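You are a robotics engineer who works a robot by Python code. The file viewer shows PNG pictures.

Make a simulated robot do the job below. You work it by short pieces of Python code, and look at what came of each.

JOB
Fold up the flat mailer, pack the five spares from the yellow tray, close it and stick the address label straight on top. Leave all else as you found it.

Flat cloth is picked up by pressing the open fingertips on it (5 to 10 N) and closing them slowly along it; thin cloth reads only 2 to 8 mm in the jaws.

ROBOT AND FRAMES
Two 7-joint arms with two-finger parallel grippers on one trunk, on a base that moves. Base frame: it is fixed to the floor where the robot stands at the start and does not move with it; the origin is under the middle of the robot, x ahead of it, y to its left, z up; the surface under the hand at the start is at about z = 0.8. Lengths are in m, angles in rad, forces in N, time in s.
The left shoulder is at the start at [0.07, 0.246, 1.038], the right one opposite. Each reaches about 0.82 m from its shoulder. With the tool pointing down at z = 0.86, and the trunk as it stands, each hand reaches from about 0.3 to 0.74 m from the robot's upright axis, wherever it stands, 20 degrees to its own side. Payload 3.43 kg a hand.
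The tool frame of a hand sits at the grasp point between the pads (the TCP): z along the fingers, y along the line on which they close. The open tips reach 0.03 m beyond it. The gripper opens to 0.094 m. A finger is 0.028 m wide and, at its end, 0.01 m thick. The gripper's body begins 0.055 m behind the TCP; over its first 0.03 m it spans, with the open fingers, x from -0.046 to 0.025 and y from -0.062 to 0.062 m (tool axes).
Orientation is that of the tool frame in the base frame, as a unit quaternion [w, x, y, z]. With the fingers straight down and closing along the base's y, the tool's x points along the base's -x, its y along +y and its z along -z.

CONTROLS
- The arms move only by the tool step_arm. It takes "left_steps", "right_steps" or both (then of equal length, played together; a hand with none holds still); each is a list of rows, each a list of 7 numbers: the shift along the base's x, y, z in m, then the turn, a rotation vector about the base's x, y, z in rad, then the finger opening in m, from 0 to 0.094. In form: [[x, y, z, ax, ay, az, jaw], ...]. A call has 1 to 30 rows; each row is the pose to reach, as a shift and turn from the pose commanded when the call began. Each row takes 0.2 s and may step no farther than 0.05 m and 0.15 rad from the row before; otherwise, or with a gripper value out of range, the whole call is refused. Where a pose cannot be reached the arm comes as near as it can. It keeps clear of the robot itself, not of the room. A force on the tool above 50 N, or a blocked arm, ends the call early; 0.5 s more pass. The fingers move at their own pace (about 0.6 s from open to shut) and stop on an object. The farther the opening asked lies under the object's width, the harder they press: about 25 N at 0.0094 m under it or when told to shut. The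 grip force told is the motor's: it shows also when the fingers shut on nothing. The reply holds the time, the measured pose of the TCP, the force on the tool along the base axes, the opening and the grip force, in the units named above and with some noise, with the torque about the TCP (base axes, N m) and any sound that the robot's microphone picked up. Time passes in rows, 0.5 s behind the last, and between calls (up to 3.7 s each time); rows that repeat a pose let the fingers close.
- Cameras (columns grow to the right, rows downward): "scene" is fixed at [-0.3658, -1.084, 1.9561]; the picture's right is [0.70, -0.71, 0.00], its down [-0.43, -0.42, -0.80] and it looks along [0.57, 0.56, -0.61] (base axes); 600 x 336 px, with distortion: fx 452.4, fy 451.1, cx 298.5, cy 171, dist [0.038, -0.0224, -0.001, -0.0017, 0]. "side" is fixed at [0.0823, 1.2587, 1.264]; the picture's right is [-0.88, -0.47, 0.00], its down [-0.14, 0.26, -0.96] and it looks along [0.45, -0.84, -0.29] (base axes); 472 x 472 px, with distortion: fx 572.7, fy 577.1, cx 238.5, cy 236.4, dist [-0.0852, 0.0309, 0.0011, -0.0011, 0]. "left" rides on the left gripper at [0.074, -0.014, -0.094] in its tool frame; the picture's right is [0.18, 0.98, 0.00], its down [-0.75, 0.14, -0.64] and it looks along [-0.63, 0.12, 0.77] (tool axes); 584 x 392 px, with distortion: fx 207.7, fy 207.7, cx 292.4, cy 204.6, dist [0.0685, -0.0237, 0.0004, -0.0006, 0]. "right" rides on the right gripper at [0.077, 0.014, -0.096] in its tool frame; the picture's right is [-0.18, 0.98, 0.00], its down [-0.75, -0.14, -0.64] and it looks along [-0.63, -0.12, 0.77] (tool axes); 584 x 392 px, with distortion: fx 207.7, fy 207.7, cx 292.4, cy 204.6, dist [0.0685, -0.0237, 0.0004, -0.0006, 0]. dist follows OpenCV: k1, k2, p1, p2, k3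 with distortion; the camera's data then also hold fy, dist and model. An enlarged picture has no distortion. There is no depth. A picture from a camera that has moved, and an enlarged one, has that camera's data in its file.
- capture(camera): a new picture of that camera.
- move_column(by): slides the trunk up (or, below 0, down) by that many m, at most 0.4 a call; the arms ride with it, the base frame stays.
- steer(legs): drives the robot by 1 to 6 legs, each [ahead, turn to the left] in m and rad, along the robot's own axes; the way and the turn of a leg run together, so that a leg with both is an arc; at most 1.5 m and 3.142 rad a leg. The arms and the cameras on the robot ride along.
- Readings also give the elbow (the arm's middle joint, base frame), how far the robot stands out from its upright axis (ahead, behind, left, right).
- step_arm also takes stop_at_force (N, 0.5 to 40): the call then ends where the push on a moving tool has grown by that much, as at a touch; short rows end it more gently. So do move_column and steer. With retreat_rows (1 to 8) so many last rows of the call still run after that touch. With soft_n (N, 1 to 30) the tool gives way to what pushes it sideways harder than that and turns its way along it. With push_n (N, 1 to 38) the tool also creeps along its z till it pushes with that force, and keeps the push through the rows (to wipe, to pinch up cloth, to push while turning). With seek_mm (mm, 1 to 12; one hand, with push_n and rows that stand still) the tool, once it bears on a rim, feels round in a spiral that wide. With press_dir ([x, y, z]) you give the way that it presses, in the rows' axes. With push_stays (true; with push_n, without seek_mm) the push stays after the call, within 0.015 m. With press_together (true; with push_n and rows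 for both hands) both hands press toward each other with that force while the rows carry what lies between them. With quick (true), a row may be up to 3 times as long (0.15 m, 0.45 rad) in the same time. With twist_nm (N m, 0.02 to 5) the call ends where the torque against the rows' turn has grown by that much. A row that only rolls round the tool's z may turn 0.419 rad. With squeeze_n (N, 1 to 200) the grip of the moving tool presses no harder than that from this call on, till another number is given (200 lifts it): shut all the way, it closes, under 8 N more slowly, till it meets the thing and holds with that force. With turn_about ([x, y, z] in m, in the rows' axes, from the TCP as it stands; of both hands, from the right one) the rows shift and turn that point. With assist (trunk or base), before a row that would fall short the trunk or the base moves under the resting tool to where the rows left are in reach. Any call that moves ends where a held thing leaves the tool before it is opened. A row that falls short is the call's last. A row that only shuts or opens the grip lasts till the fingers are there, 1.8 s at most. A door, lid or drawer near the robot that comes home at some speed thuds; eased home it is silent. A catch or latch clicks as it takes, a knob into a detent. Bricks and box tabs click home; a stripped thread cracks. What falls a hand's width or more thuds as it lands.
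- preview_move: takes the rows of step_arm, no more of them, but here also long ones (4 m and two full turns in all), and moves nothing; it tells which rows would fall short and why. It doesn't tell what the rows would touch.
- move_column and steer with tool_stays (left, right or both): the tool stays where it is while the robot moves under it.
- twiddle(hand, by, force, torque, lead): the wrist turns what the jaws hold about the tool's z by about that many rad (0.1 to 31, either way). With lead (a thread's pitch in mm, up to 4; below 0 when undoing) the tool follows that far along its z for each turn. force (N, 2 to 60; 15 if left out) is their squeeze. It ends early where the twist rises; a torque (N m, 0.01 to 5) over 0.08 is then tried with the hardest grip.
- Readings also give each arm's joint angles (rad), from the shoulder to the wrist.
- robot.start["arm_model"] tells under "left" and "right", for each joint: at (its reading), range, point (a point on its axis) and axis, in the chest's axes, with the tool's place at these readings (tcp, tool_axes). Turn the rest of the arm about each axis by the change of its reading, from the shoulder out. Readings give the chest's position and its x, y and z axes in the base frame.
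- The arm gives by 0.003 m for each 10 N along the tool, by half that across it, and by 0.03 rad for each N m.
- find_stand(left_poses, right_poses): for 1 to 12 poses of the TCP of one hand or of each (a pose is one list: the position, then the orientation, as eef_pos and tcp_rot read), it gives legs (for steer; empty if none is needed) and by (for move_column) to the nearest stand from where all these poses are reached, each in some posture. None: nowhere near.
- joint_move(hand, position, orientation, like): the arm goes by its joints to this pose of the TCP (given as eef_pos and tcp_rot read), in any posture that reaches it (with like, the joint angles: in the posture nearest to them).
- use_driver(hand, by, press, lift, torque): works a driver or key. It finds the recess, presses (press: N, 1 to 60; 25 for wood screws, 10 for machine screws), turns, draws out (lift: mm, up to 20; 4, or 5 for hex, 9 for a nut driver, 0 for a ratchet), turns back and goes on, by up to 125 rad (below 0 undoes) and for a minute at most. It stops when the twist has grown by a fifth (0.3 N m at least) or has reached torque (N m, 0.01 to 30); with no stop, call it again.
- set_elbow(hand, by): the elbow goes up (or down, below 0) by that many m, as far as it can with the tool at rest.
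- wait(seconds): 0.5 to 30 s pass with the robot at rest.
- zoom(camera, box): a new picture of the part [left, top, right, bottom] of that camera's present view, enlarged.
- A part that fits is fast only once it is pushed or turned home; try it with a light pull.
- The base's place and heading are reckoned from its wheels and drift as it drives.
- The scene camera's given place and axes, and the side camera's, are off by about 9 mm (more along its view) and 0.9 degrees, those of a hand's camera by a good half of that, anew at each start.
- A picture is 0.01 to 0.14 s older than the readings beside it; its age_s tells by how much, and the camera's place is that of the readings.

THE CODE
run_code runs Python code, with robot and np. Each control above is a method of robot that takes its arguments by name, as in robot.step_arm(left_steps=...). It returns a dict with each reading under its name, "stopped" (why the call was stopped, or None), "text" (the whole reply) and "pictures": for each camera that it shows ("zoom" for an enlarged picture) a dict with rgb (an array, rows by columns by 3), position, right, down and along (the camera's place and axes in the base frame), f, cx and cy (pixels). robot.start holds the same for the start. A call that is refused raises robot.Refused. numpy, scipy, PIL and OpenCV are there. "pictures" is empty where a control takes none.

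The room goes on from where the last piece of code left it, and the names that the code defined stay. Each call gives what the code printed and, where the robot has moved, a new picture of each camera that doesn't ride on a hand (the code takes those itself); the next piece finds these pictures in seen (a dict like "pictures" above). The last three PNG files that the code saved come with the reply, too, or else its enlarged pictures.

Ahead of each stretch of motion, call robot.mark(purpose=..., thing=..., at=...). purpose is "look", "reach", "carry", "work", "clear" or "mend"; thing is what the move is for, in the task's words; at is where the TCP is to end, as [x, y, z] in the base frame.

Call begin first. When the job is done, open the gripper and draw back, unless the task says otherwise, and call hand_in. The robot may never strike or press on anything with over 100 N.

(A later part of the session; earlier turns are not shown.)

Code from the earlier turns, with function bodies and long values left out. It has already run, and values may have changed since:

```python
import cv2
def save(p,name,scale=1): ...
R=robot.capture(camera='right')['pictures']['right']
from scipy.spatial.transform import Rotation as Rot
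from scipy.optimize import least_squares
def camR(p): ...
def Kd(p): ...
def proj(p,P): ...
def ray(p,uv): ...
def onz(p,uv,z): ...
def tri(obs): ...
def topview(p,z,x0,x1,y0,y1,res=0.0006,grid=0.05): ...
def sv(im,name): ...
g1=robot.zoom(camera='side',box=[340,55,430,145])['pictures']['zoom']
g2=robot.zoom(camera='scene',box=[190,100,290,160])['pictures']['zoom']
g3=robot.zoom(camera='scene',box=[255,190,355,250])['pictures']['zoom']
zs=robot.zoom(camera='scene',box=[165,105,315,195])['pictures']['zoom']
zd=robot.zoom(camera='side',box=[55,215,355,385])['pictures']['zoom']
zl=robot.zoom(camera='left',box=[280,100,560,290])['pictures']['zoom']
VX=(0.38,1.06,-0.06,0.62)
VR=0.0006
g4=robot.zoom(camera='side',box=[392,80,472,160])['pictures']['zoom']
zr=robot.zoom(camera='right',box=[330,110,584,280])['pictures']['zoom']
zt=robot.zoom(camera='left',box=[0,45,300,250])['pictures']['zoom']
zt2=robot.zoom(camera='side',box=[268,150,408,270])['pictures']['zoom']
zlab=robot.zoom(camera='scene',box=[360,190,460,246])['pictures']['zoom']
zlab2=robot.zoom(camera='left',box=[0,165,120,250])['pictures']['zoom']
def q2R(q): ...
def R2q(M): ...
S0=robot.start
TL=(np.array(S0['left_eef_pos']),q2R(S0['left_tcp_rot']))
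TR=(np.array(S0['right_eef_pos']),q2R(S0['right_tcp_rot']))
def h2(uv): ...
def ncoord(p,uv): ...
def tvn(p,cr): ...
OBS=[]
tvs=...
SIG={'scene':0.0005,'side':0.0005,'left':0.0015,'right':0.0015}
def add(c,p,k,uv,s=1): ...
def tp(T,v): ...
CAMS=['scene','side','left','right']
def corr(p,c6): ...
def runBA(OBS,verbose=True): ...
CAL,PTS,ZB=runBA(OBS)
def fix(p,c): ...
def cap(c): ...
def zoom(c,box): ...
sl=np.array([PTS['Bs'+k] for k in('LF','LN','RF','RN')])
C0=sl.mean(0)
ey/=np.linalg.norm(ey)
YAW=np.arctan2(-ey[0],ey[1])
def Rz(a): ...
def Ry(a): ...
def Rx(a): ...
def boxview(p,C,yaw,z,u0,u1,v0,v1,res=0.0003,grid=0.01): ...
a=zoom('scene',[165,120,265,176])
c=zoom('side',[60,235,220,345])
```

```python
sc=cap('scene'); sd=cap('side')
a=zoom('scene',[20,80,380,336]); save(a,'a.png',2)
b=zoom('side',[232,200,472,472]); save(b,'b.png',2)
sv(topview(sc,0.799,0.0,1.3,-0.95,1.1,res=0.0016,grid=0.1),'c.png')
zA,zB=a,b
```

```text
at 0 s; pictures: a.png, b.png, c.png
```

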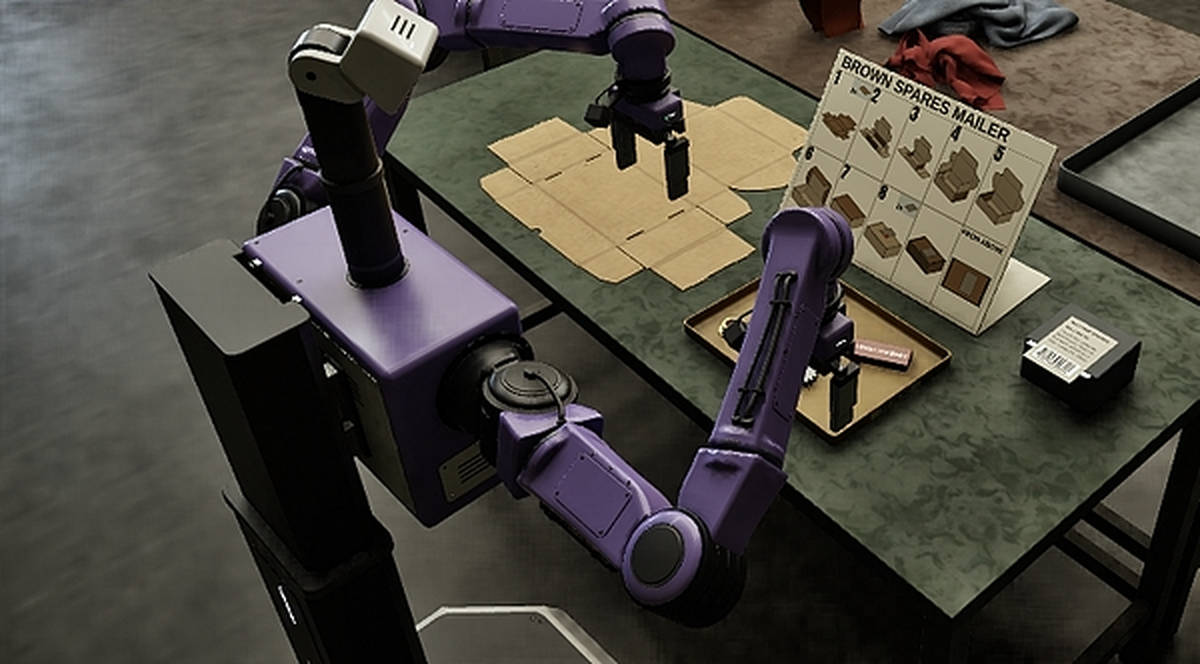

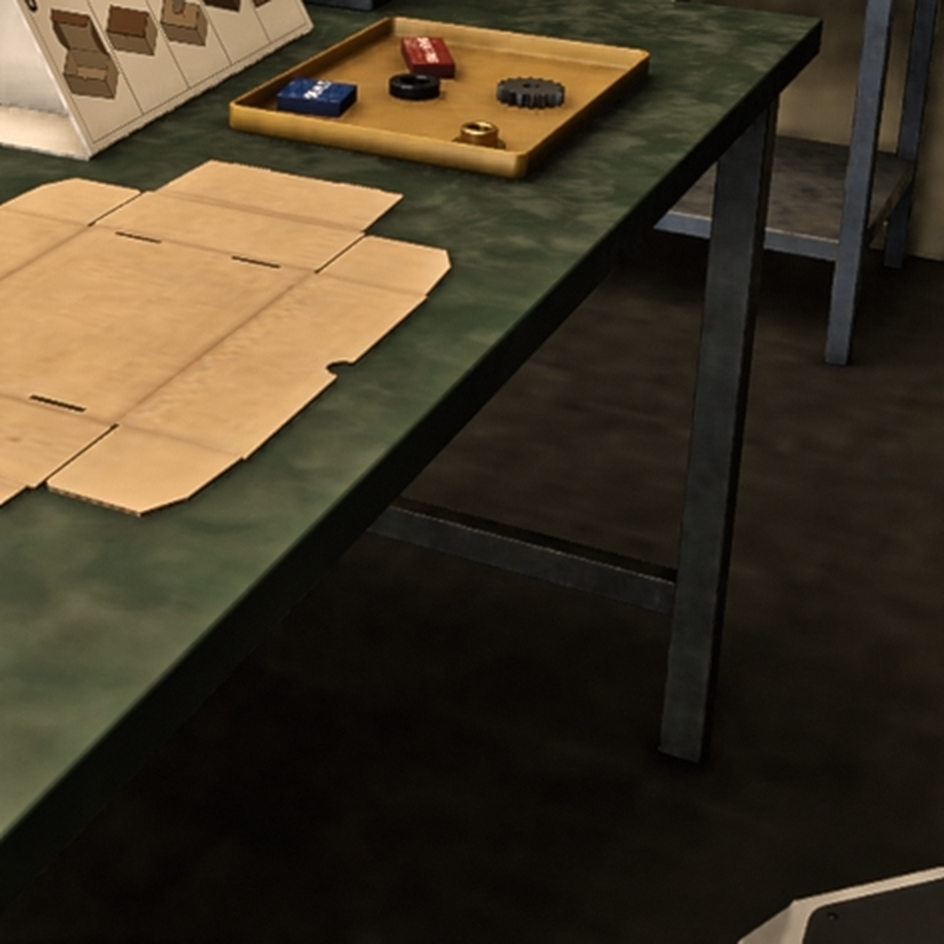

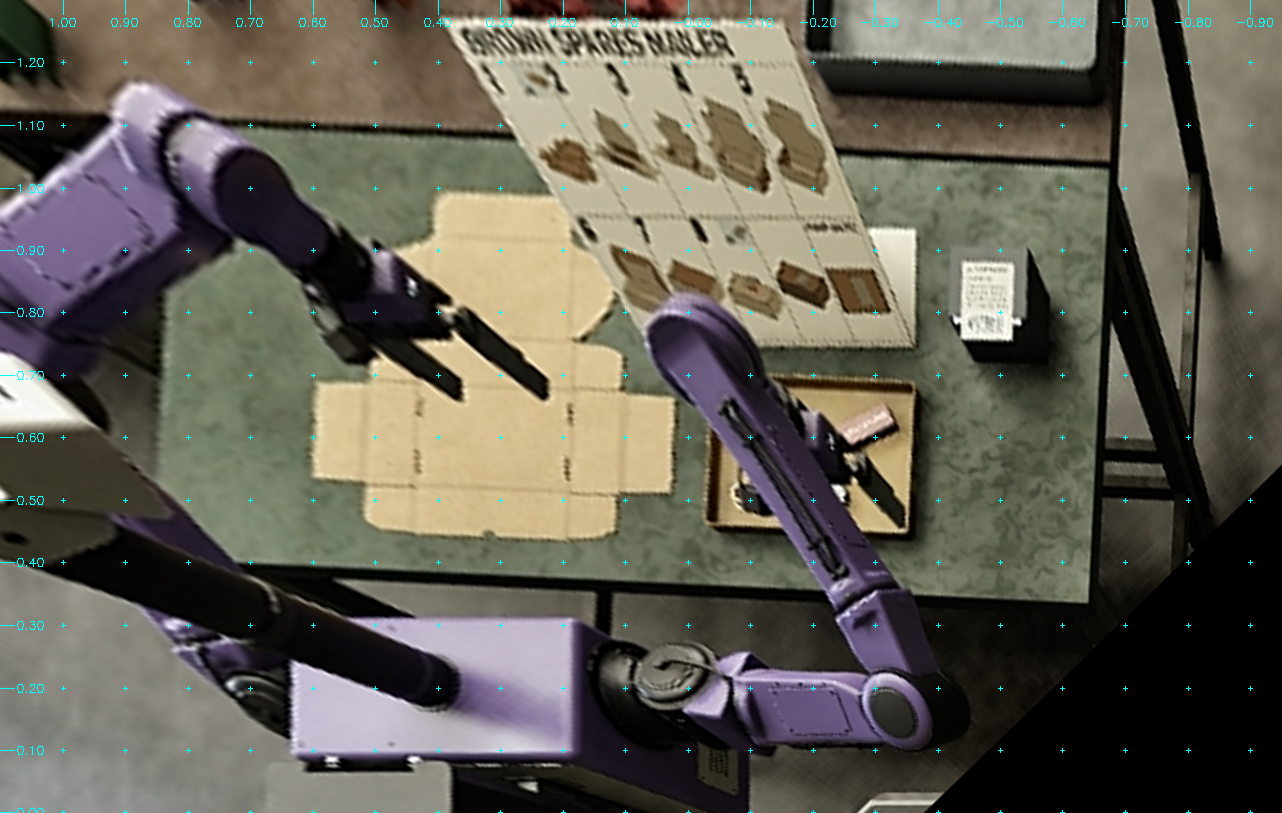

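```python
for z in (1.08,1.10,1.12,1.14):
    print(z,onz(zA,[h2((385,377)),h2((243,243)),h2((520,305))],z).round(3).tolist())
def ony(p,uv,y):
    v=ray(p,uv); t=(y-p['position'][1])/v[:,1]; return p['position']+v*t[:,None]
print(ony(zA,[h2((428,527))],-0.16))
for z in (0.2,0.25,0.3,0.35): print(z,onz(zA,[h2((440,608)),h2((556,607))],z).round(3).tolist(),onz(zB,[h2((792,902))],z).round(3))
print('card',onz(zA,[h2((977,334)),h2((1051,276))],0.8),onz(zB,[h2((88,158))],0.8))
print(tri([(zA,h2((840,49))),(sd,(181.3,137.5))]),tri([(zA,h2((1056,146))),(sd,(257.5,121.3))]))
AM=S0['arm_model']
def fk(side,q,full=False):
    m=AM[side]; Rm=np.eye(3); t=np.zeros(3); pts=[]; axs=[]
    for i in range(7):
        a=np.array(m['axis'][i]); a=a/np.linalg.norm(a); p=np.array(m['point'][i])
        pts.append(Rm@p+t); axs.append(Rm@a)
        th=q[i]-m['at'][i]; K=np.array([[0,-a[2],a[1]],[a[2],0,-a[0]],[-a[1],a[0],0]])
        Ri=np.eye(3)+np.sin(th)*K+(1-np.cos(th))*K@K
        t=t+Rm@(p-Ri@p); Rm=Rm@Ri
    P=Rm@np.array(m['tcp'])+t; Rt=Rm@np.array(m['tool_axes']).T
    return (P,Rt,np.array(pts),np.array(axs)) if full else (P,Rt)
def ik(side,P,Rt,q0,iters=80):
    q=np.array(q0,float); rg=np.array(AM[side]['range'])
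    for it in range(iters):
        p,Rm,pts,axs=fk(side,q,True)
        e=np.r_[P-p,0.3*Rot.from_matrix(Rt@Rm.T).as_rotvec()]
        if np.linalg.norm(e)<2e-4: break
        J=np.vstack([np.cross(axs,p-pts).T,0.3*axs.T])
        w=np.ones(7)
        for k in range(2):
            Jw=J*w; dq=w*(Jw.T@np.linalg.solve(Jw@Jw.T+2e-4*np.eye(6),e))
            bl=((q<=rg[:,0]+0.031)&(dq<0))|((q>=rg[:,1]-0.031)&(dq>0))
            if not bl.any(): break
            w[bl]=0
        dq*=min(1,0.3/(np.abs(dq).max()+1e-9))
        q=np.clip(q+dq,rg[:,0]+0.03,rg[:,1]-0.03)
    return q,np.linalg.norm(e)
for s in('left','right'):
    P,Rt,pts,axs=fk(s,S0[s+'_joint angles'],True); print(P,np.linalg.norm(pts[3]-pts[1]),np.linalg.norm(pts[5]-pts[3]),np.linalg.norm(pts[5]-P))
D0=np.diag([-1.,1,-1])
ch=np.array([0,0,1.0374])
for s,sg in(('left',1),('right',-1)):
  print(s)
  for psi in (-180,-135,-90,-45,0,45,90,135,180):
    q=np.array(S0[s+'_joint angles']); p0,_=fk(s,q); P=np.array([0.42,sg*0.1,0.83])-ch
    for t in np.linspace(0,1,20): q,e=ik(s,p0+(P-p0)*t,Rz(np.radians(psi)*t)@D0,q)
    print(psi,q.round(2),round(e,4),(fk(s,q,True)[2][3]+ch).round(2))
```

```text
1.08 [[-0.022, -0.126, 1.08], [-0.02, 0.214, 1.08], [0.149, -0.13, 1.08]]
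1.1 [[-0.03, -0.148, 1.1], [-0.028, 0.184, 1.1], [0.137, -0.152, 1.1]]
1.12 [[-0.037, -0.17, 1.12], [-0.036, 0.154, 1.12], [0.125, -0.174, 1.12]]
1.14 [[-0.045, -0.192, 1.14], [-0.044, 0.124, 1.14], [0.113, -0.196, 1.14]]
[[-0.0344 -0.16    0.8737]]
0.2 [[0.093, 0.246, 0.2], [0.236, 0.102, 0.2]] [[ 0.215 -0.147  0.2  ]]
0.25 [[0.08, 0.208, 0.25], [0.219, 0.068, 0.25]] [[ 0.209 -0.081  0.25 ]]
0.3 [[0.067, 0.17, 0.3], [0.201, 0.034, 0.3]] [[ 0.202 -0.015  0.3  ]]
0.35 [[0.053, 0.132, 0.35], [0.184, 0.0, 0.35]] [[0.196 0.051 0.35 ]]
card [[ 0.7471 -0.3639  0.8   ]
 [ 0.938  -0.3635  0.8   ]] [[0.7453 0.0532 0.8   ]]
(array([0.8942, 0.0543, 1.0616]), [0.0, 0.0]) (array([ 0.8901, -0.3645,  1.0618]), [0.0014, 0.0014])
[ 0.4218 -0.0402  0.072 ] 0.2911019561700036 0.3357607190848672 0.19000013158415988
[ 0.3147 -0.4291  0.0056] 0.29102010186033817 0.33578109001026996 0.19000005262447953
left
-180 [ 2.59  0.02  0.45  2.04 -0.21 -0.75 -2.23] 0.0 [0.24 0.24 1.27]
-135 [ 2.71 -0.29  0.31  2.04  0.39 -0.72 -1.94] 0.0 [0.21 0.16 1.28]
-90 [ 2.67  0.17  0.42  2.24  1.47  0.45 -2.97] 0.1637 [0.23 0.28 1.28]
-45 [ 2.26  0.48  0.81  2.06  1.66  1.15 -2.97] 0.0145 [0.29 0.36 1.19]
0 [ 2.03  0.61  1.04  2.04  1.41  1.41 -2.27] 0.0 [0.3  0.39 1.14]
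45 [ 2.04  0.61  1.04  2.04  1.42  1.4  -1.48] 0.0 [0.3  0.39 1.14]
90 [ 2.05  0.6   1.02  2.04  1.43  1.39 -0.69] 0.0 [0.3  0.39 1.14]
135 [2.07 0.59 1.   2.04 1.45 1.37 0.09] 0.0 [0.3  0.39 1.15]
180 [2.1  0.58 0.98 2.04 1.48 1.35 0.88] 0.0 [0.3  0.38 1.15]
right
-180 [ 2.75 -0.37  0.19  2.15  0.88 -0.63  2.97] 0.046 [ 0.2  -0.14  1.27]
-135 [ 2.67 -0.16  0.36  2.04  0.13 -0.71  2.97] 0.0 [ 0.22 -0.19  1.28]
-90 [ 2.36  0.37  0.7   2.04 -0.71 -1.04  2.97] 0.0 [ 0.28 -0.33  1.22]
-45 [ 1.2   0.68  1.9   2.04 -1.   -2.21  2.85] 0.0 [ 0.3  -0.41  0.96]
0 [ 1.16  0.67  1.94  2.04 -1.   -2.27  2.1 ] 0.0 [ 0.3  -0.4   0.95]
45 [ 1.11  0.66  1.99  2.04 -0.99 -2.32  1.34] 0.0 [ 0.3  -0.4   0.94]
90 [ 1.07  0.64  2.04  2.04 -0.97 -2.39  0.59] 0.0 [ 0.29 -0.4   0.93]
135 [ 1.02  0.62  2.08  2.04 -0.96 -2.45 -0.16] 0.0 [ 0.29 -0.39  0.92]
180 [ 0.98  0.6   2.13  2.04 -0.94 -2.52 -0.91] 0.0 [ 0.29 -0.39  0.91]
at 0 s; pictures: none, as the robot has not moved
```

```python
import time
from scipy.spatial.transform import Slerp
rad=np.radians; deg=np.degrees
ST=dict(S0); CMD={}
def meas(s): return np.array(ST[s+'_eef_pos'],float),q2R(ST[s+'_tcp_rot'])
def sync(s,jaw=None):
    p,Rm=meas(s); CMD[s]=(p,Rm,CMD[s][2] if (jaw is None and s in CMD) else (0.094 if jaw is None else jaw))
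sync('left',0.094); sync('right',0.094)
def row(s,pose):
    p0,R0,_=CMD[s]
    return [float(x) for x in np.r_[pose[0]-p0,Rot.from_matrix(pose[1]@R0.T).as_rotvec(),min(0.094,max(0,pose[2]))]]
def prev(left=None,right=None):
    kw={}
    if left is not None: kw['left_steps']=[row('left',p) for p in left]
    if right is not None: kw['right_steps']=[row('right',p) for p in right]
    try: r=robot.preview_move(**kw); return r['text']
    except robot.Refused as e: return 'REFUSED '+str(e)
def P(x,y,z): return np.array([x,y,z],float)
def Dz(psi): return Rz(rad(psi))@D0
d=0.42
print(prev(left=[(P(d,0.06,1.0),Dz(0),.094),(P(d,0.06,0.83),Dz(0),.094),(P(d,0.06,0.83),Dz(0),.094),(P(d,0.06,0.83),Dz(0),.094)],
 right=[(P(d-0.115,-0.2,0.95),Dz(80),.094),(P(d-0.115,-0.075,0.83),Dz(90),.094),(P(d-0.09,-0.075,0.89),Dz(90),.05),(P(d-0.03,-0.075,0.875),Dz(90),.05)]))
for dd in (0.66,0.68,0.70,0.72,0.74):
  print(dd,prev(right=[(P(0.5,-0.2,0.95),Dz(80),.094),(P(dd,-0.09,0.83),Dz(90),.094)]))
for dd in (0.28,0.26,0.24,0.22):
  print(dd,prev(right=[(P(0.33,-0.2,0.95),Dz(80),.094),(P(dd,-0.075,0.83),Dz(90),.094)]))
```

```text
every row is in reach
0.66 every row is in reach
0.68 every row is in reach
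0.7 right hand would fall short: row 2 (row 2: the arm is stretched; short by 0.025 m and 0.017 rad; no clear posture reaches the last pose from here; it does with the base 0.1 m ahead and 0.0 to the left; it does with the tool turned by [0.0, -0.524, 0.0] rad about the base axes; with assist the robot looks for a place from which the rows are in reach)
0.72 right hand would fall short: row 2 (row 2: the arm is stretched; short by 0.047 m and 0.035 rad; no clear posture reaches the last pose from here; it does with the base 0.1 m ahead and 0.0 to the left; it does with the tool turned by [0.0, -0.524, 0.0] rad about the base axes; with assist the robot looks for a place from which the rows are in reach)
0.74 right hand would fall short: row 2 (row 2: the arm is stretched; short by 0.067 m and 0.052 rad; no clear posture reaches the last pose from here; it does with the base 0.2 m ahead and 0.0 to the left; with assist the robot looks for a place from which the rows are in reach)
0.28 every row is in reach
0.26 right hand would fall short: row 2 (row 2: joint 4 at its end (1 is at the shoulder); short by 0.07 m and 0.07 rad; another posture of the arm reaches the last pose; with assist the robot looks for a place from which the rows are in reach)
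0.24 right hand would fall short: row 2 (row 2: joint 4 at its end (1 is at the shoulder); short by 0.122 m and 0.105 rad; the last pose is in reach with the trunk moved by -0.1 m; with assist the robot looks for a place from which the rows are in reach)
0.22 right hand would fall short: row 2 (row 2: joint 4 at its end (1 is at the shoulder); short by 0.148 m and 0.122 rad; the last pose is in reach with the trunk moved by 0.1 m; with assist the robot looks for a place from which the rows are in reach)
at 0 s; pictures: scene, side
```

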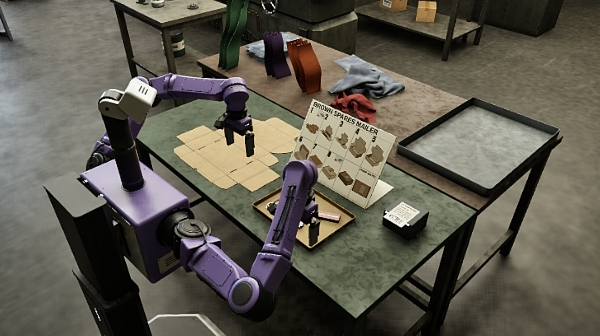

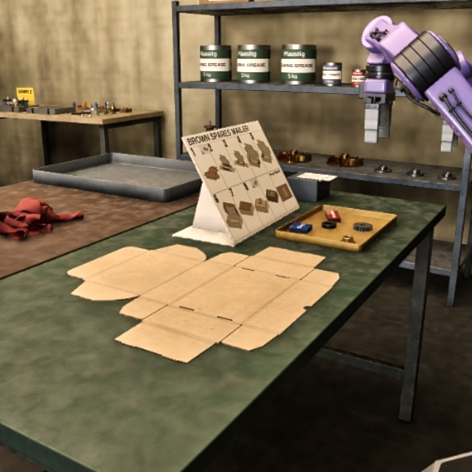

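```python
def upd(r):
    for k,v in r.items():
        if k not in('pictures',): ST[k]=v
    return r
def arc(s,a,t):
    x,y,h=s
    if abs(t)<1e-6: return (x+a*np.cos(h),y+a*np.sin(h),h)
    return (x+a/t*(np.sin(h+t)-np.sin(h)),y-a/t*(np.cos(h+t)-np.cos(h)),h+t)
s0=ST['robot x, y, heading']; goal=C0[:2]-0.41*np.array([np.cos(YAW),np.sin(YAW)])
def f(x):
    s=arc(s0,0.07,x[0]); s=arc(s,x[1],0); s=arc(s,0.07,YAW-s[2]); return np.array(s[:2])-goal
x=least_squares(f,[1.2,0.25]).x; legs=[[0.07,float(x[0])],[float(x[1]),0.0],[0.07,float(YAW-s0[2]-x[0])]]; print(legs,goal)
robot.mark(purpose='reach',thing='flat mailer',at=[0.61,0.26,1.11])
r=upd(robot.steer(legs=legs)); print(r['text'])
```

```text
[[0.07, 1.2476059487400641], [0.26102863856502656, 0.0], [0.07, -1.2925875051944722]] [0.1881 0.3208]
clock: 8.3
left_eef_pos: [0.6065, 0.2644, 1.1098]
left_tcp_rot: [0.001, 0.022, 1.0, 0.0]
left_contact_force: [0.5, 0.5, -0.1]
left_moment: [0.01, -0.04, -0.03]
left_finger_gap: 0.0941
left_gripper_force: 0.1
left_joint angles: [2.398, 0.131, 1.335, 1.356, 1.703, 2.044, -2.663]
left_elbow: [0.4719, 0.5653, 1.2484]
right_eef_pos: [0.4824, -0.1206, 1.0428]
right_tcp_rot: [0.0, 0.023, 1.0, 0.0]
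right_contact_force: [-0.6, -0.4, -0.5]
right_moment: [0.03, 0.01, 0.03]
right_finger_gap: 0.0939
right_gripper_force: 0.1
right_joint angles: [1.339, 1.754, 2.405, 2.105, 0.091, -2.85, 1.749]
right_elbow: [0.2063, -0.2159, 1.068]
trunk travel left (down, up): [-0.618, 0.222]
robot x, y, heading: [0.1897, 0.3208, -0.045]
stands out: [0.478, 0.272, 0.325, 0.602]
chest position: [0.1882, 0.3231, 1.0386]
chest axes: [[0.9989, -0.0459, -0.0001], [0.0459, 0.9989, -0.0001], [0.0001, 0.0001, 1.0]]
at 8 s; pictures: scene, side
```

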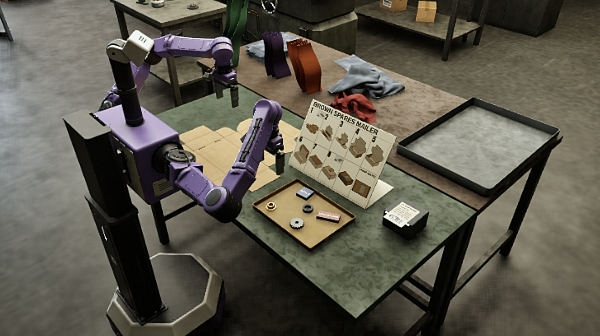

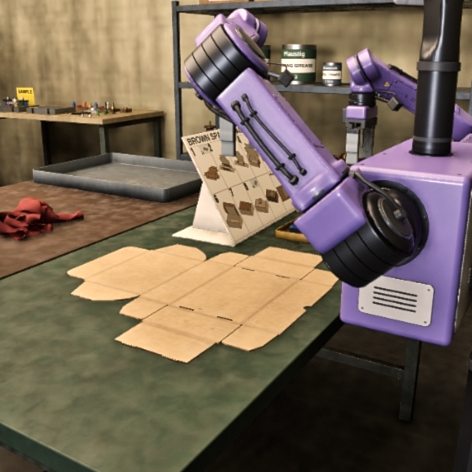

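```python
sync('left');sync('right')
L1=zoom('left',[150,40,480,262]); R1=zoom('right',[330,80,584,280])
sv(boxview(L1,C0,YAW,ZB,-0.19,0.17,-0.31,0.31,res=0.0005,grid=0),'a.png')
save(R1,'b.png',2)
save(cap('right'),'c.png',2)
```

```text
at 8 s; pictures: a.png, b.png, c.png
```

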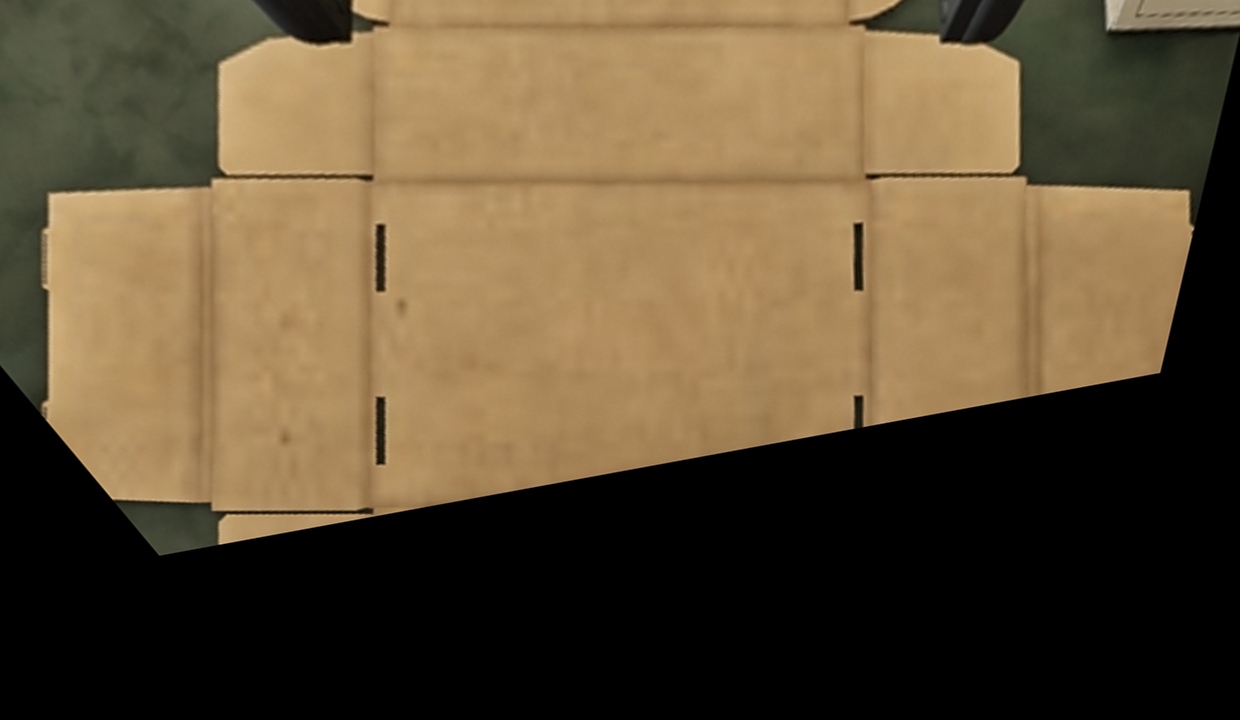

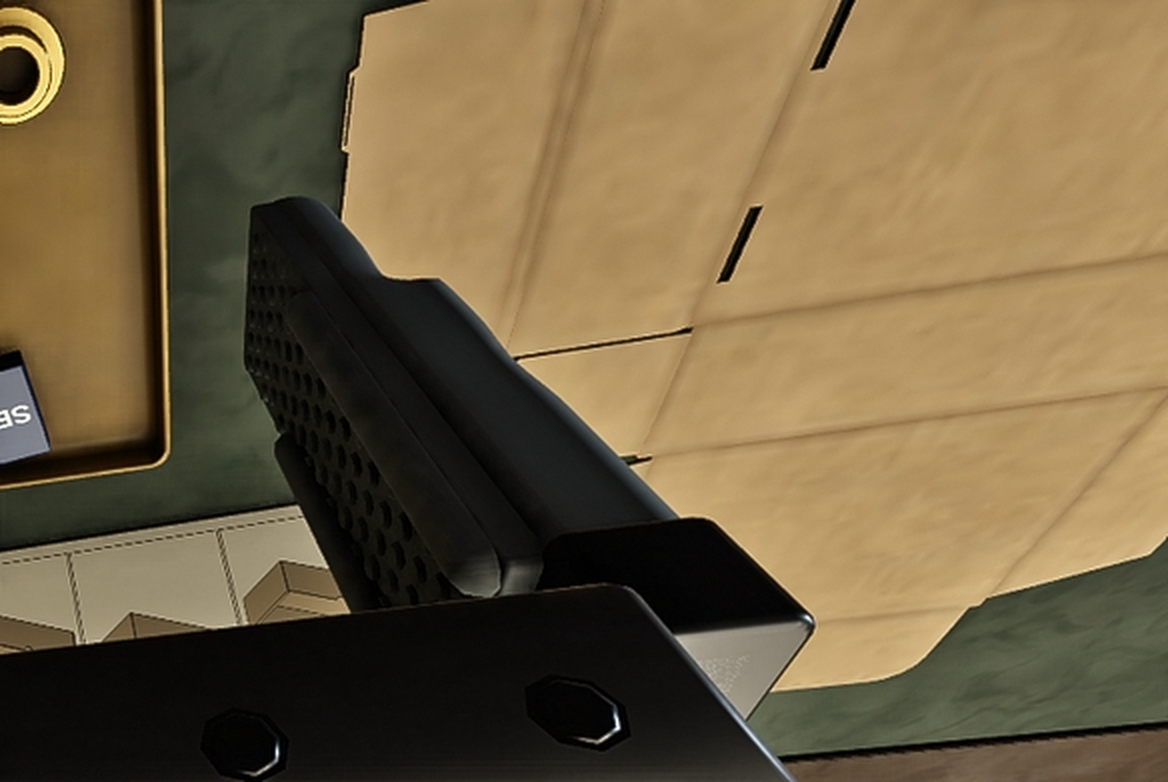

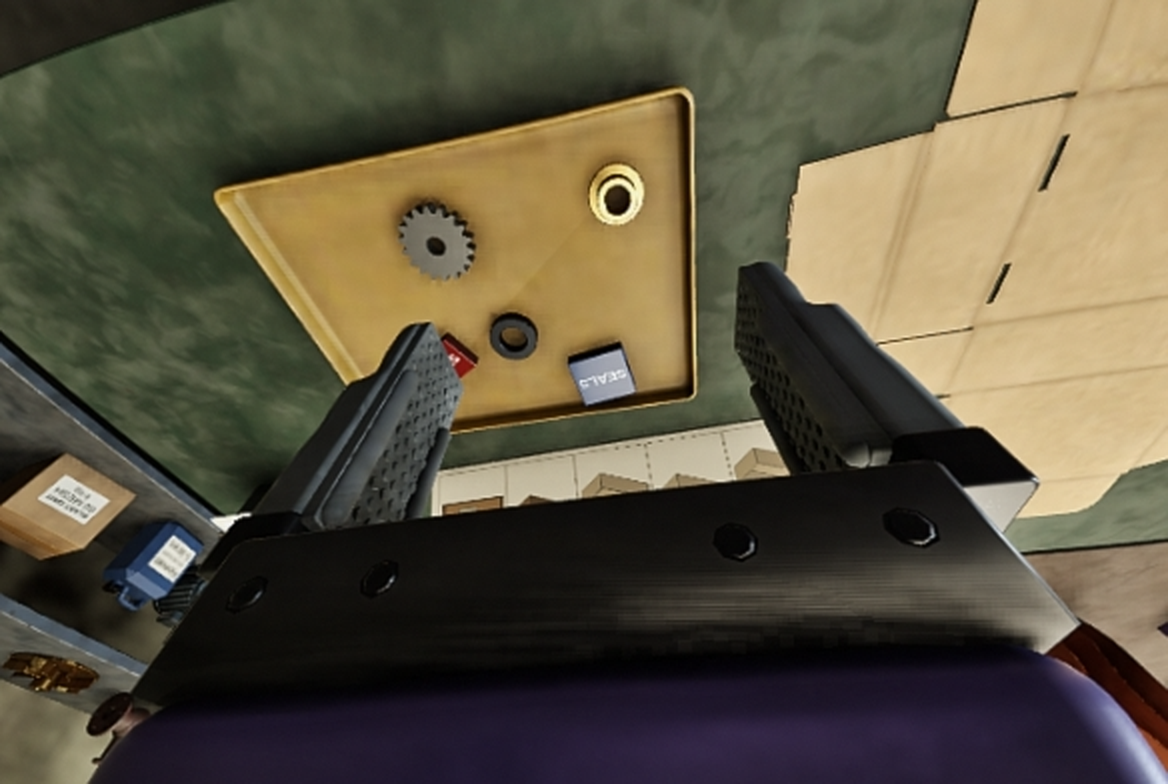

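```python
def tob(Pw): return (np.atleast_2d(Pw)-BX['C'])@Rz(BX['yaw'])
BX={'C':np.array([C0[0],C0[1],ZB]),'yaw':YAW}
print(tob(onz(R1,[h2((740,244)),h2((365,15)),h2((818,68))],ZB)))
Rf=cap('right'); print(tob(onz(Rf,[h2((617,201))],0.8179)),tob(PTS['bush']),tob(onz(Rf,[h2((436,246))],0.814)),tob(PTS['gear']))
# drift: reckoned = D(true)
dy=rad(0.2); dC=Rz(YAW)@np.array([-0.0018,0.0003,0])
DRIFT={'c':np.array([C0[0],C0[1],0]),'R':Rz(dy),'t':dC}
def drift(X): return (np.array(X)-DRIFT['c'])@DRIFT['R'].T+DRIFT['c']+DRIFT['t']
def fix(p,c):
    pos,Rm=corr(p,CAL[c]); q=dict(p)
    if c in('scene','side'): pos=drift(pos); Rm=Rm@DRIFT['R'].T
    q['position']=pos; q['right'],q['down'],q['along']=Rm; q['cam']=c; return q
BX={'C':drift([C0[0],C0[1],ZB]),'yaw':YAW+dy}
def B(u,v,z): return BX['C']+Rz(BX['yaw'])@np.array([u,v,z],float)
def BR(M): return Rz(BX['yaw'])@M
def mir(pl,s): return [(a,b*s) for a,b in pl]
PAN={}
def panel(n,par,hp,out,poly): PAN[n]=dict(par=par,hp=np.array([hp[0],hp[1],0.]),ax=np.cross([out[0],out[1],0.],[0,0,1.]),poly=np.c_[np.array(poly,float),np.zeros(len(poly))])
panel('base',None,(0,0),(1,0),[(-.081,-.125),(.081,-.125),(.081,.125),(-.081,.125)])
panel('front','base',(-.081,0),(-1,0),[(-.081,-.1225),(-.158,-.1225),(-.158,-.011),(-.147,0),(-.158,.011),(-.158,.1225),(-.081,.1225)])
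panel('back','base',(.081,0),(1,0),[(.081,-.1225),(.158,-.1225),(.158,.1225),(.081,.1225)])
panel('lid','back',(.158,0),(1,0),[(.158,-.116),(.315,-.116),(.315,.116),(.158,.116)])
panel('tuck','lid',(.315,0),(1,0),[(.315,-.112),(.368,-.112),(.381,-.106),(.386,-.093),(.386,.093),(.381,.106),(.368,.112),(.315,.112)])
for n,s in(('L',1),('R',-1)):
    ear=[(.085,.1225),(.085,.197),(.088,.2),(.14,.2),(.152,.176),(.156,.1225)]
    panel('eb'+n,'back',(0,.1225*s),(0,s),mir(ear,s))
    panel('ef'+n,'front',(0,.1225*s),(0,s),mir([(-a,b) for a,b in ear],s))
    panel('out'+n,'base',(0,.125*s),(0,s),mir([(-.083,.125),(-.083,.203),(.083,.203),(.083,.125)],s))
    panel('str'+n,'out'+n,(0,.203*s),(0,s),mir([(-.079,.203),(-.079,.209),(.079,.209),(.079,.203)],s))
    panel('in'+n,'str'+n,(0,.209*s),(0,s),mir([(-.079,.209),(-.076,.285),(-.058,.285),(-.058,.288),(-.028,.288),(-.028,.285),(.028,.285),(.028,.288),(.058,.288),(.058,.285),(.076,.285),(.079,.209)],s))
    panel('df'+n,'lid',(0,.116*s),(0,s),mir([(.16,.116),(.163,.131),(.175,.15),(.2,.168),(.227,.184),(.285,.184),(.308,.119),(.308,.116)],s))
    for k,sg in(('F',1),('N',-1)): panel('slot'+n+k,'base',(0,0),(1,0),mir([(.027*sg,.117),(.06*sg,.117),(.06*sg,.1213),(.027*sg,.1213)],s))
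ANG={}
def ptf(n,A):
    p=PAN[n]
    if p['par'] is None: return np.eye(3),np.zeros(3)
    Rp,tp_=ptf(p['par'],A); Rl=Rot.from_rotvec(p['ax']*rad(A.get(n,0))).as_matrix()
    return Rp@Rl,Rp@(p['hp']-Rl@p['hp'])+tp_
def pp(n,uvz,A=None):
    Rm,t=ptf(n,ANG if A is None else A); return np.atleast_2d(uvz)@Rm.T+t
def W(X): return np.atleast_2d(X)@Rz(BX['yaw']).T+BX['C']
def overlay(p,A=None,scale=2,names=None,col=(0,255,255)):
    im=cv2.resize(p['rgb'],None,fx=scale,fy=scale,interpolation=cv2.INTER_CUBIC)
    for n in (names or PAN):
        X=W(pp(n,PAN[n]['poly'],A))
        for a,b in zip(X,np.roll(X,-1,0)):
            k=max(2,int(np.linalg.norm(a-b)/0.003)); uv=(proj(p,a+(b-a)*np.linspace(0,1,k)[:,None])+0.5)*scale-0.5
            for q in uv:
                if -10<q[0]<3000 and -10<q[1]<3000: cv2.circle(im,(int(round(q[0])),int(round(q[1]))),1,col,-1)
    return im
sv(overlay(cap('left')),'a.png'); sv(overlay(cap('right')),'b.png'); sv(overlay(zoom('side',[55,215,355,385])),'c.png')
```

```text
[[ 0.04   -0.1224  0.    ]
 [-0.0777 -0.2866  0.    ]
 [-0.0286 -0.1225  0.    ]]
[[-0.0857 -0.4117  0.0165]] [[-0.0842 -0.41    0.0165]] [[-0.0794 -0.5473  0.0126]] [[-0.0773 -0.5472  0.0126]]
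at 8 s; pictures: a.png, b.png, c.png
```

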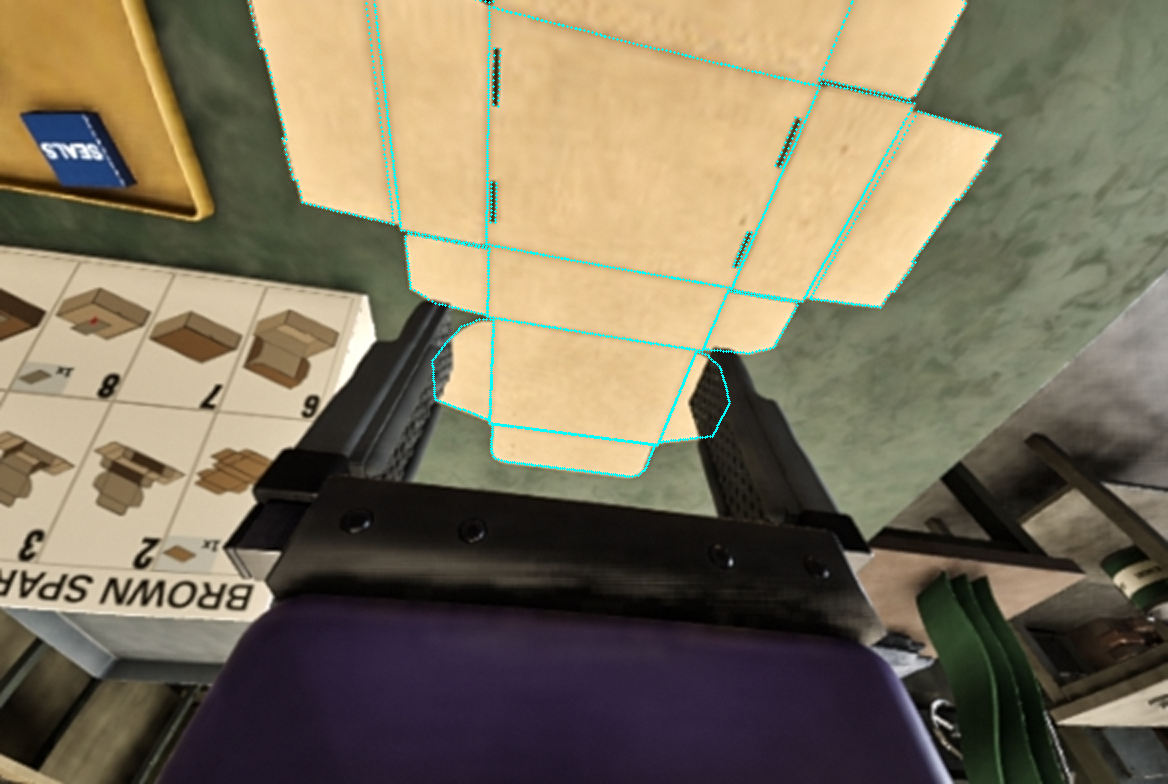

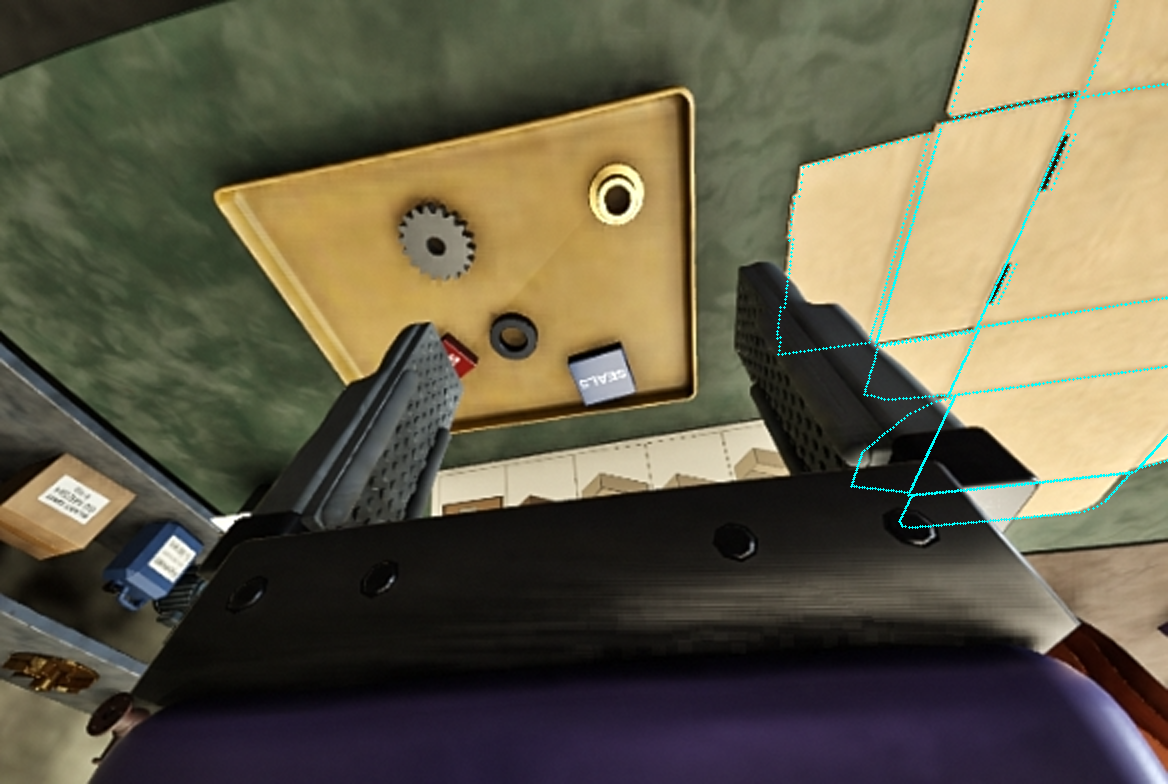

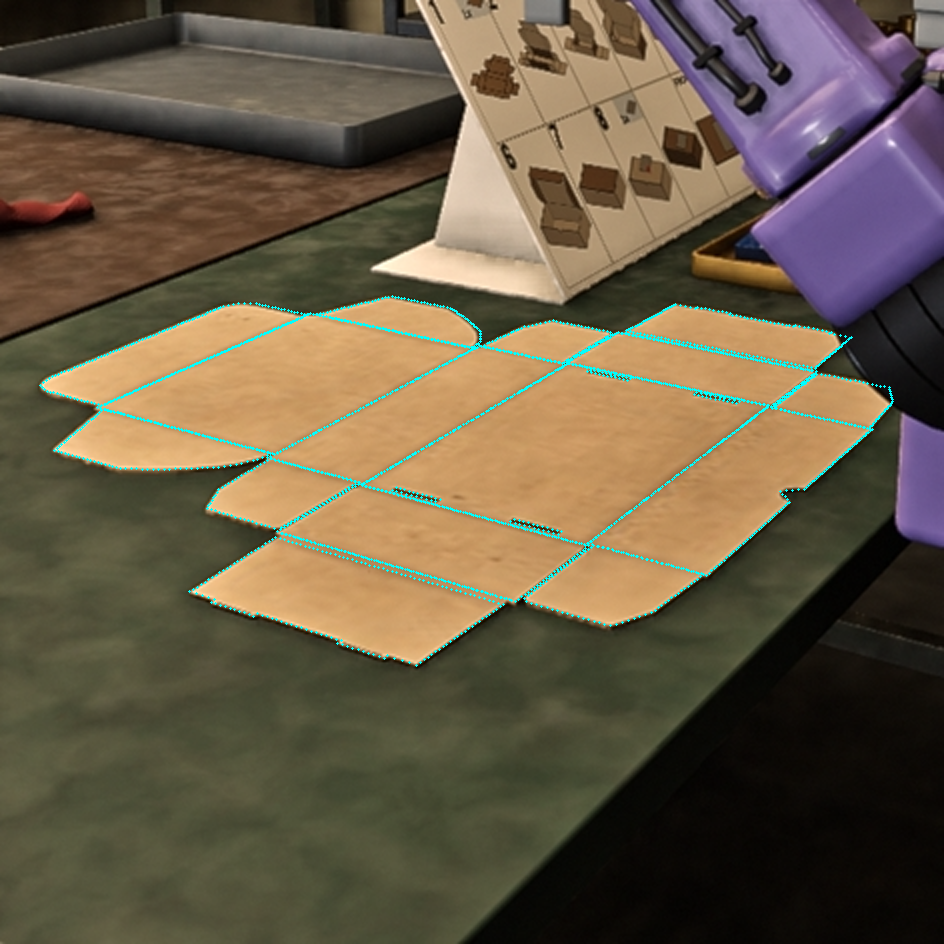

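```python
from scipy.interpolate import PchipInterpolator, CubicSpline
def dense(s,wps,n=400,start=None):
    pts=[CMD[s] if start is None else start]+list(wps)
    d=[0]
    for a,b in zip(pts,pts[1:]):
        d.append(d[-1]+max(np.linalg.norm(a[0]-b[0])/0.05,Rot.from_matrix(b[1]@a[1].T).magnitude()/0.15,abs(a[2]-b[2])/0.04,1e-3))
    d=np.array(d); t=np.linspace(0,d[-1],n)
    pos=PchipInterpolator(d,np.array([p[0] for p in pts]))(t)
    Rs=Slerp(d,Rot.from_matrix([p[1] for p in pts]))(t); jw=np.interp(t,d,[p[2] for p in pts])
    st=np.maximum.reduce([np.linalg.norm(np.diff(pos,axis=0),axis=1)/0.05,(Rs[1:]*Rs[:-1].inv()).magnitude()/0.15,np.abs(np.diff(jw))/0.04])+1e-9
    return np.r_[0,np.cumsum(st)],pos,Rs,jw
def ease(n):
    v=np.ones(n)
    if n>=6: v[0]=0.5; v[-1]=0.3; v[-2]=0.7
    elif n>=3: v[0]=0.7; v[-1]=0.5
    return np.cumsum(v)/v.sum(),v.sum()
def sample(dn,n):
    c,pos,Rs,jw=dn; f,_=ease(n); tt=np.clip(f*c[-1],0,c[-1]); Rm=Slerp(c,Rs)(tt).as_matrix()
    return [(np.array([np.interp(x,c,pos[:,k]) for k in range(3)]),Rm[i],float(np.interp(x,c,jw))) for i,x in enumerate(tt)]
def plan(left=None,right=None,speed=0.8,n=None):
    dn={s:dense(s,w) for s,w in(('left',left),('right',right)) if w is not None}
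    if n is None:
        Lm=max(d[0][-1] for d in dn.values()); n=1
        while Lm/ease(n)[1]>speed: n+=1
    return {s:sample(d,n) for s,d in dn.items()}
def brief(r):
    out=['t %.1f stopped: %s'%(r['clock'],r['stopped'])]
    for s in('left','right'):
        p,Rm=meas(s); out.append('%s tip(box) %s err %s F %s M %s gap %.4f grip %.1f'%(s[0],tob(p+0.03*Rm[:,2])[0].round(4),((p-CMD[s][0])*1000).round(1),r[s+'_contact_force'],r[s+'_moment'],r[s+'_finger_gap'],r[s+'_gripper_force']))
    known=('clock','left_','right_','trunk travel','robot x','stands out','chest ')
    out+=[l for l in r['text'].split('\n') if not l.startswith(known) or 'mean' in l]
    return '\n'.join(out)
def run(pl,show=True,**kw):
    n=len(next(iter(pl.values()))); k=int(np.ceil(n/30)); m=int(np.ceil(n/k))
    for i in range(0,n,m):
        a={s+'_steps':[row(s,p) for p in ps[i:i+m]] for s,ps in pl.items()}
        r=upd(robot.step_arm(**a,**kw))
        for s,ps in pl.items():
            CMD[s]=ps[i:i+m][-1]
            if r['stopped'] or 'push_n' in kw or 'soft_n' in kw: sync(s)
        if r['stopped']: break
    if show: print(brief(r))
    return r
def pv(pl):
    n=len(next(iter(pl.values()))); idx=sorted(set(np.linspace(0,n-1,min(n,30)).round().astype(int)))
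    return prev(**{s:[ps[i] for i in idx] for s,ps in pl.items()})
def tipp(X,M,jaw,side=0,xo=0.0):
    # pose with the tip's middle (side 0) or a pad's tip edge (side +-1 along tool y) at box point X
    Rm=BR(M); return (B(*X)-0.03*Rm[:,2]-side*jaw/2*Rm[:,1]-xo*Rm[:,0],Rm,jaw)
def mark(purpose,thing,pose): robot.mark(purpose=purpose,thing=thing,at=[round(float(x),4) for x in (pose[0] if isinstance(pose,tuple) else pose)])
MF=Ry(rad(-3))@Dz(90)
lw=[tipp((0,0.045,0.08),Dz(0),0.094),tipp((0,0.055,0.007),Dz(0),0.094)]
rw=[tipp((-0.160,-0.15,0.085),Ry(rad(-3))@Dz(80),0.094,1),tipp((-0.165,-0.075,0.008),MF,0.094,1)]
pl=plan(lw,rw); print(len(pl['left']),pv(pl))
if pv(pl).startswith('every'):
    mark('reach','front wall of the mailer',rw[-1]); r=run(pl)
    sv(overlay(cap('left')),'a.png'); sv(overlay(cap('right')),'b.png')
```

```text
17 right hand would fall short: row 11, 12, 13, 14, 15, 16 (row 11: joint 4 at its end (1 is at the shoulder); short by 0.029 m and 0.105 rad; another posture of the arm reaches the last pose; with assist the robot looks for a place from which the rows are in reach)
at 8 s; pictures: scene, side
```

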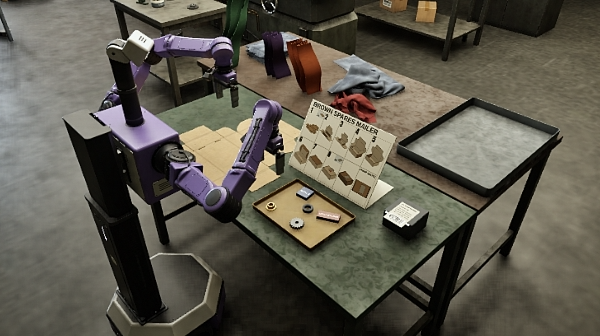

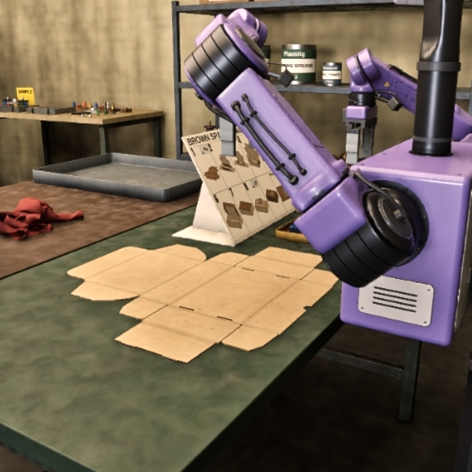

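```python
lw=[tipp((0,0.05,0.08),Dz(0),0.094),tipp((0,0.06,0.007),Dz(0),0.094)]
rw=[tipp((-0.115,-0.21,0.13),Ry(rad(-2))@Dz(60),0.094,1),tipp((-0.155,-0.09,0.055),MF,0.094,1),tipp((-0.165,-0.07,0.008),MF,0.094,1)]
pl=plan(lw,rw); t=pv(pl); print(len(pl['left']),t)
if t.startswith('every'):
    mark('reach','front wall of the mailer',rw[-1]); r=run(pl)
    sv(overlay(cap('left')),'a.png'); sv(overlay(cap('right')),'b.png')
```

```text
17 every row is in reach
t 12.3 stopped: None
l tip(box) [0.0008 0.0595 0.0069] err [ 0.8 -0.5 -0.1] F [-0.6, -0.2, 0.5] M [0.0, 0.03, 0.01] gap 0.0941 grip 0.1
r tip(box) [-0.1166 -0.0689  0.0129] err [1.5 0.9 2.4] F [0.3, 0.6, -0.3] M [0.04, -0.01, 0.0] gap 0.0939 grip 0.0
left joints allow a turn about the tool's z of: [0.698, -5.236]
right joints allow a turn about the tool's z of: [3.665, -4.363]
at 12 s; pictures: scene, side, a.png, b.png
```

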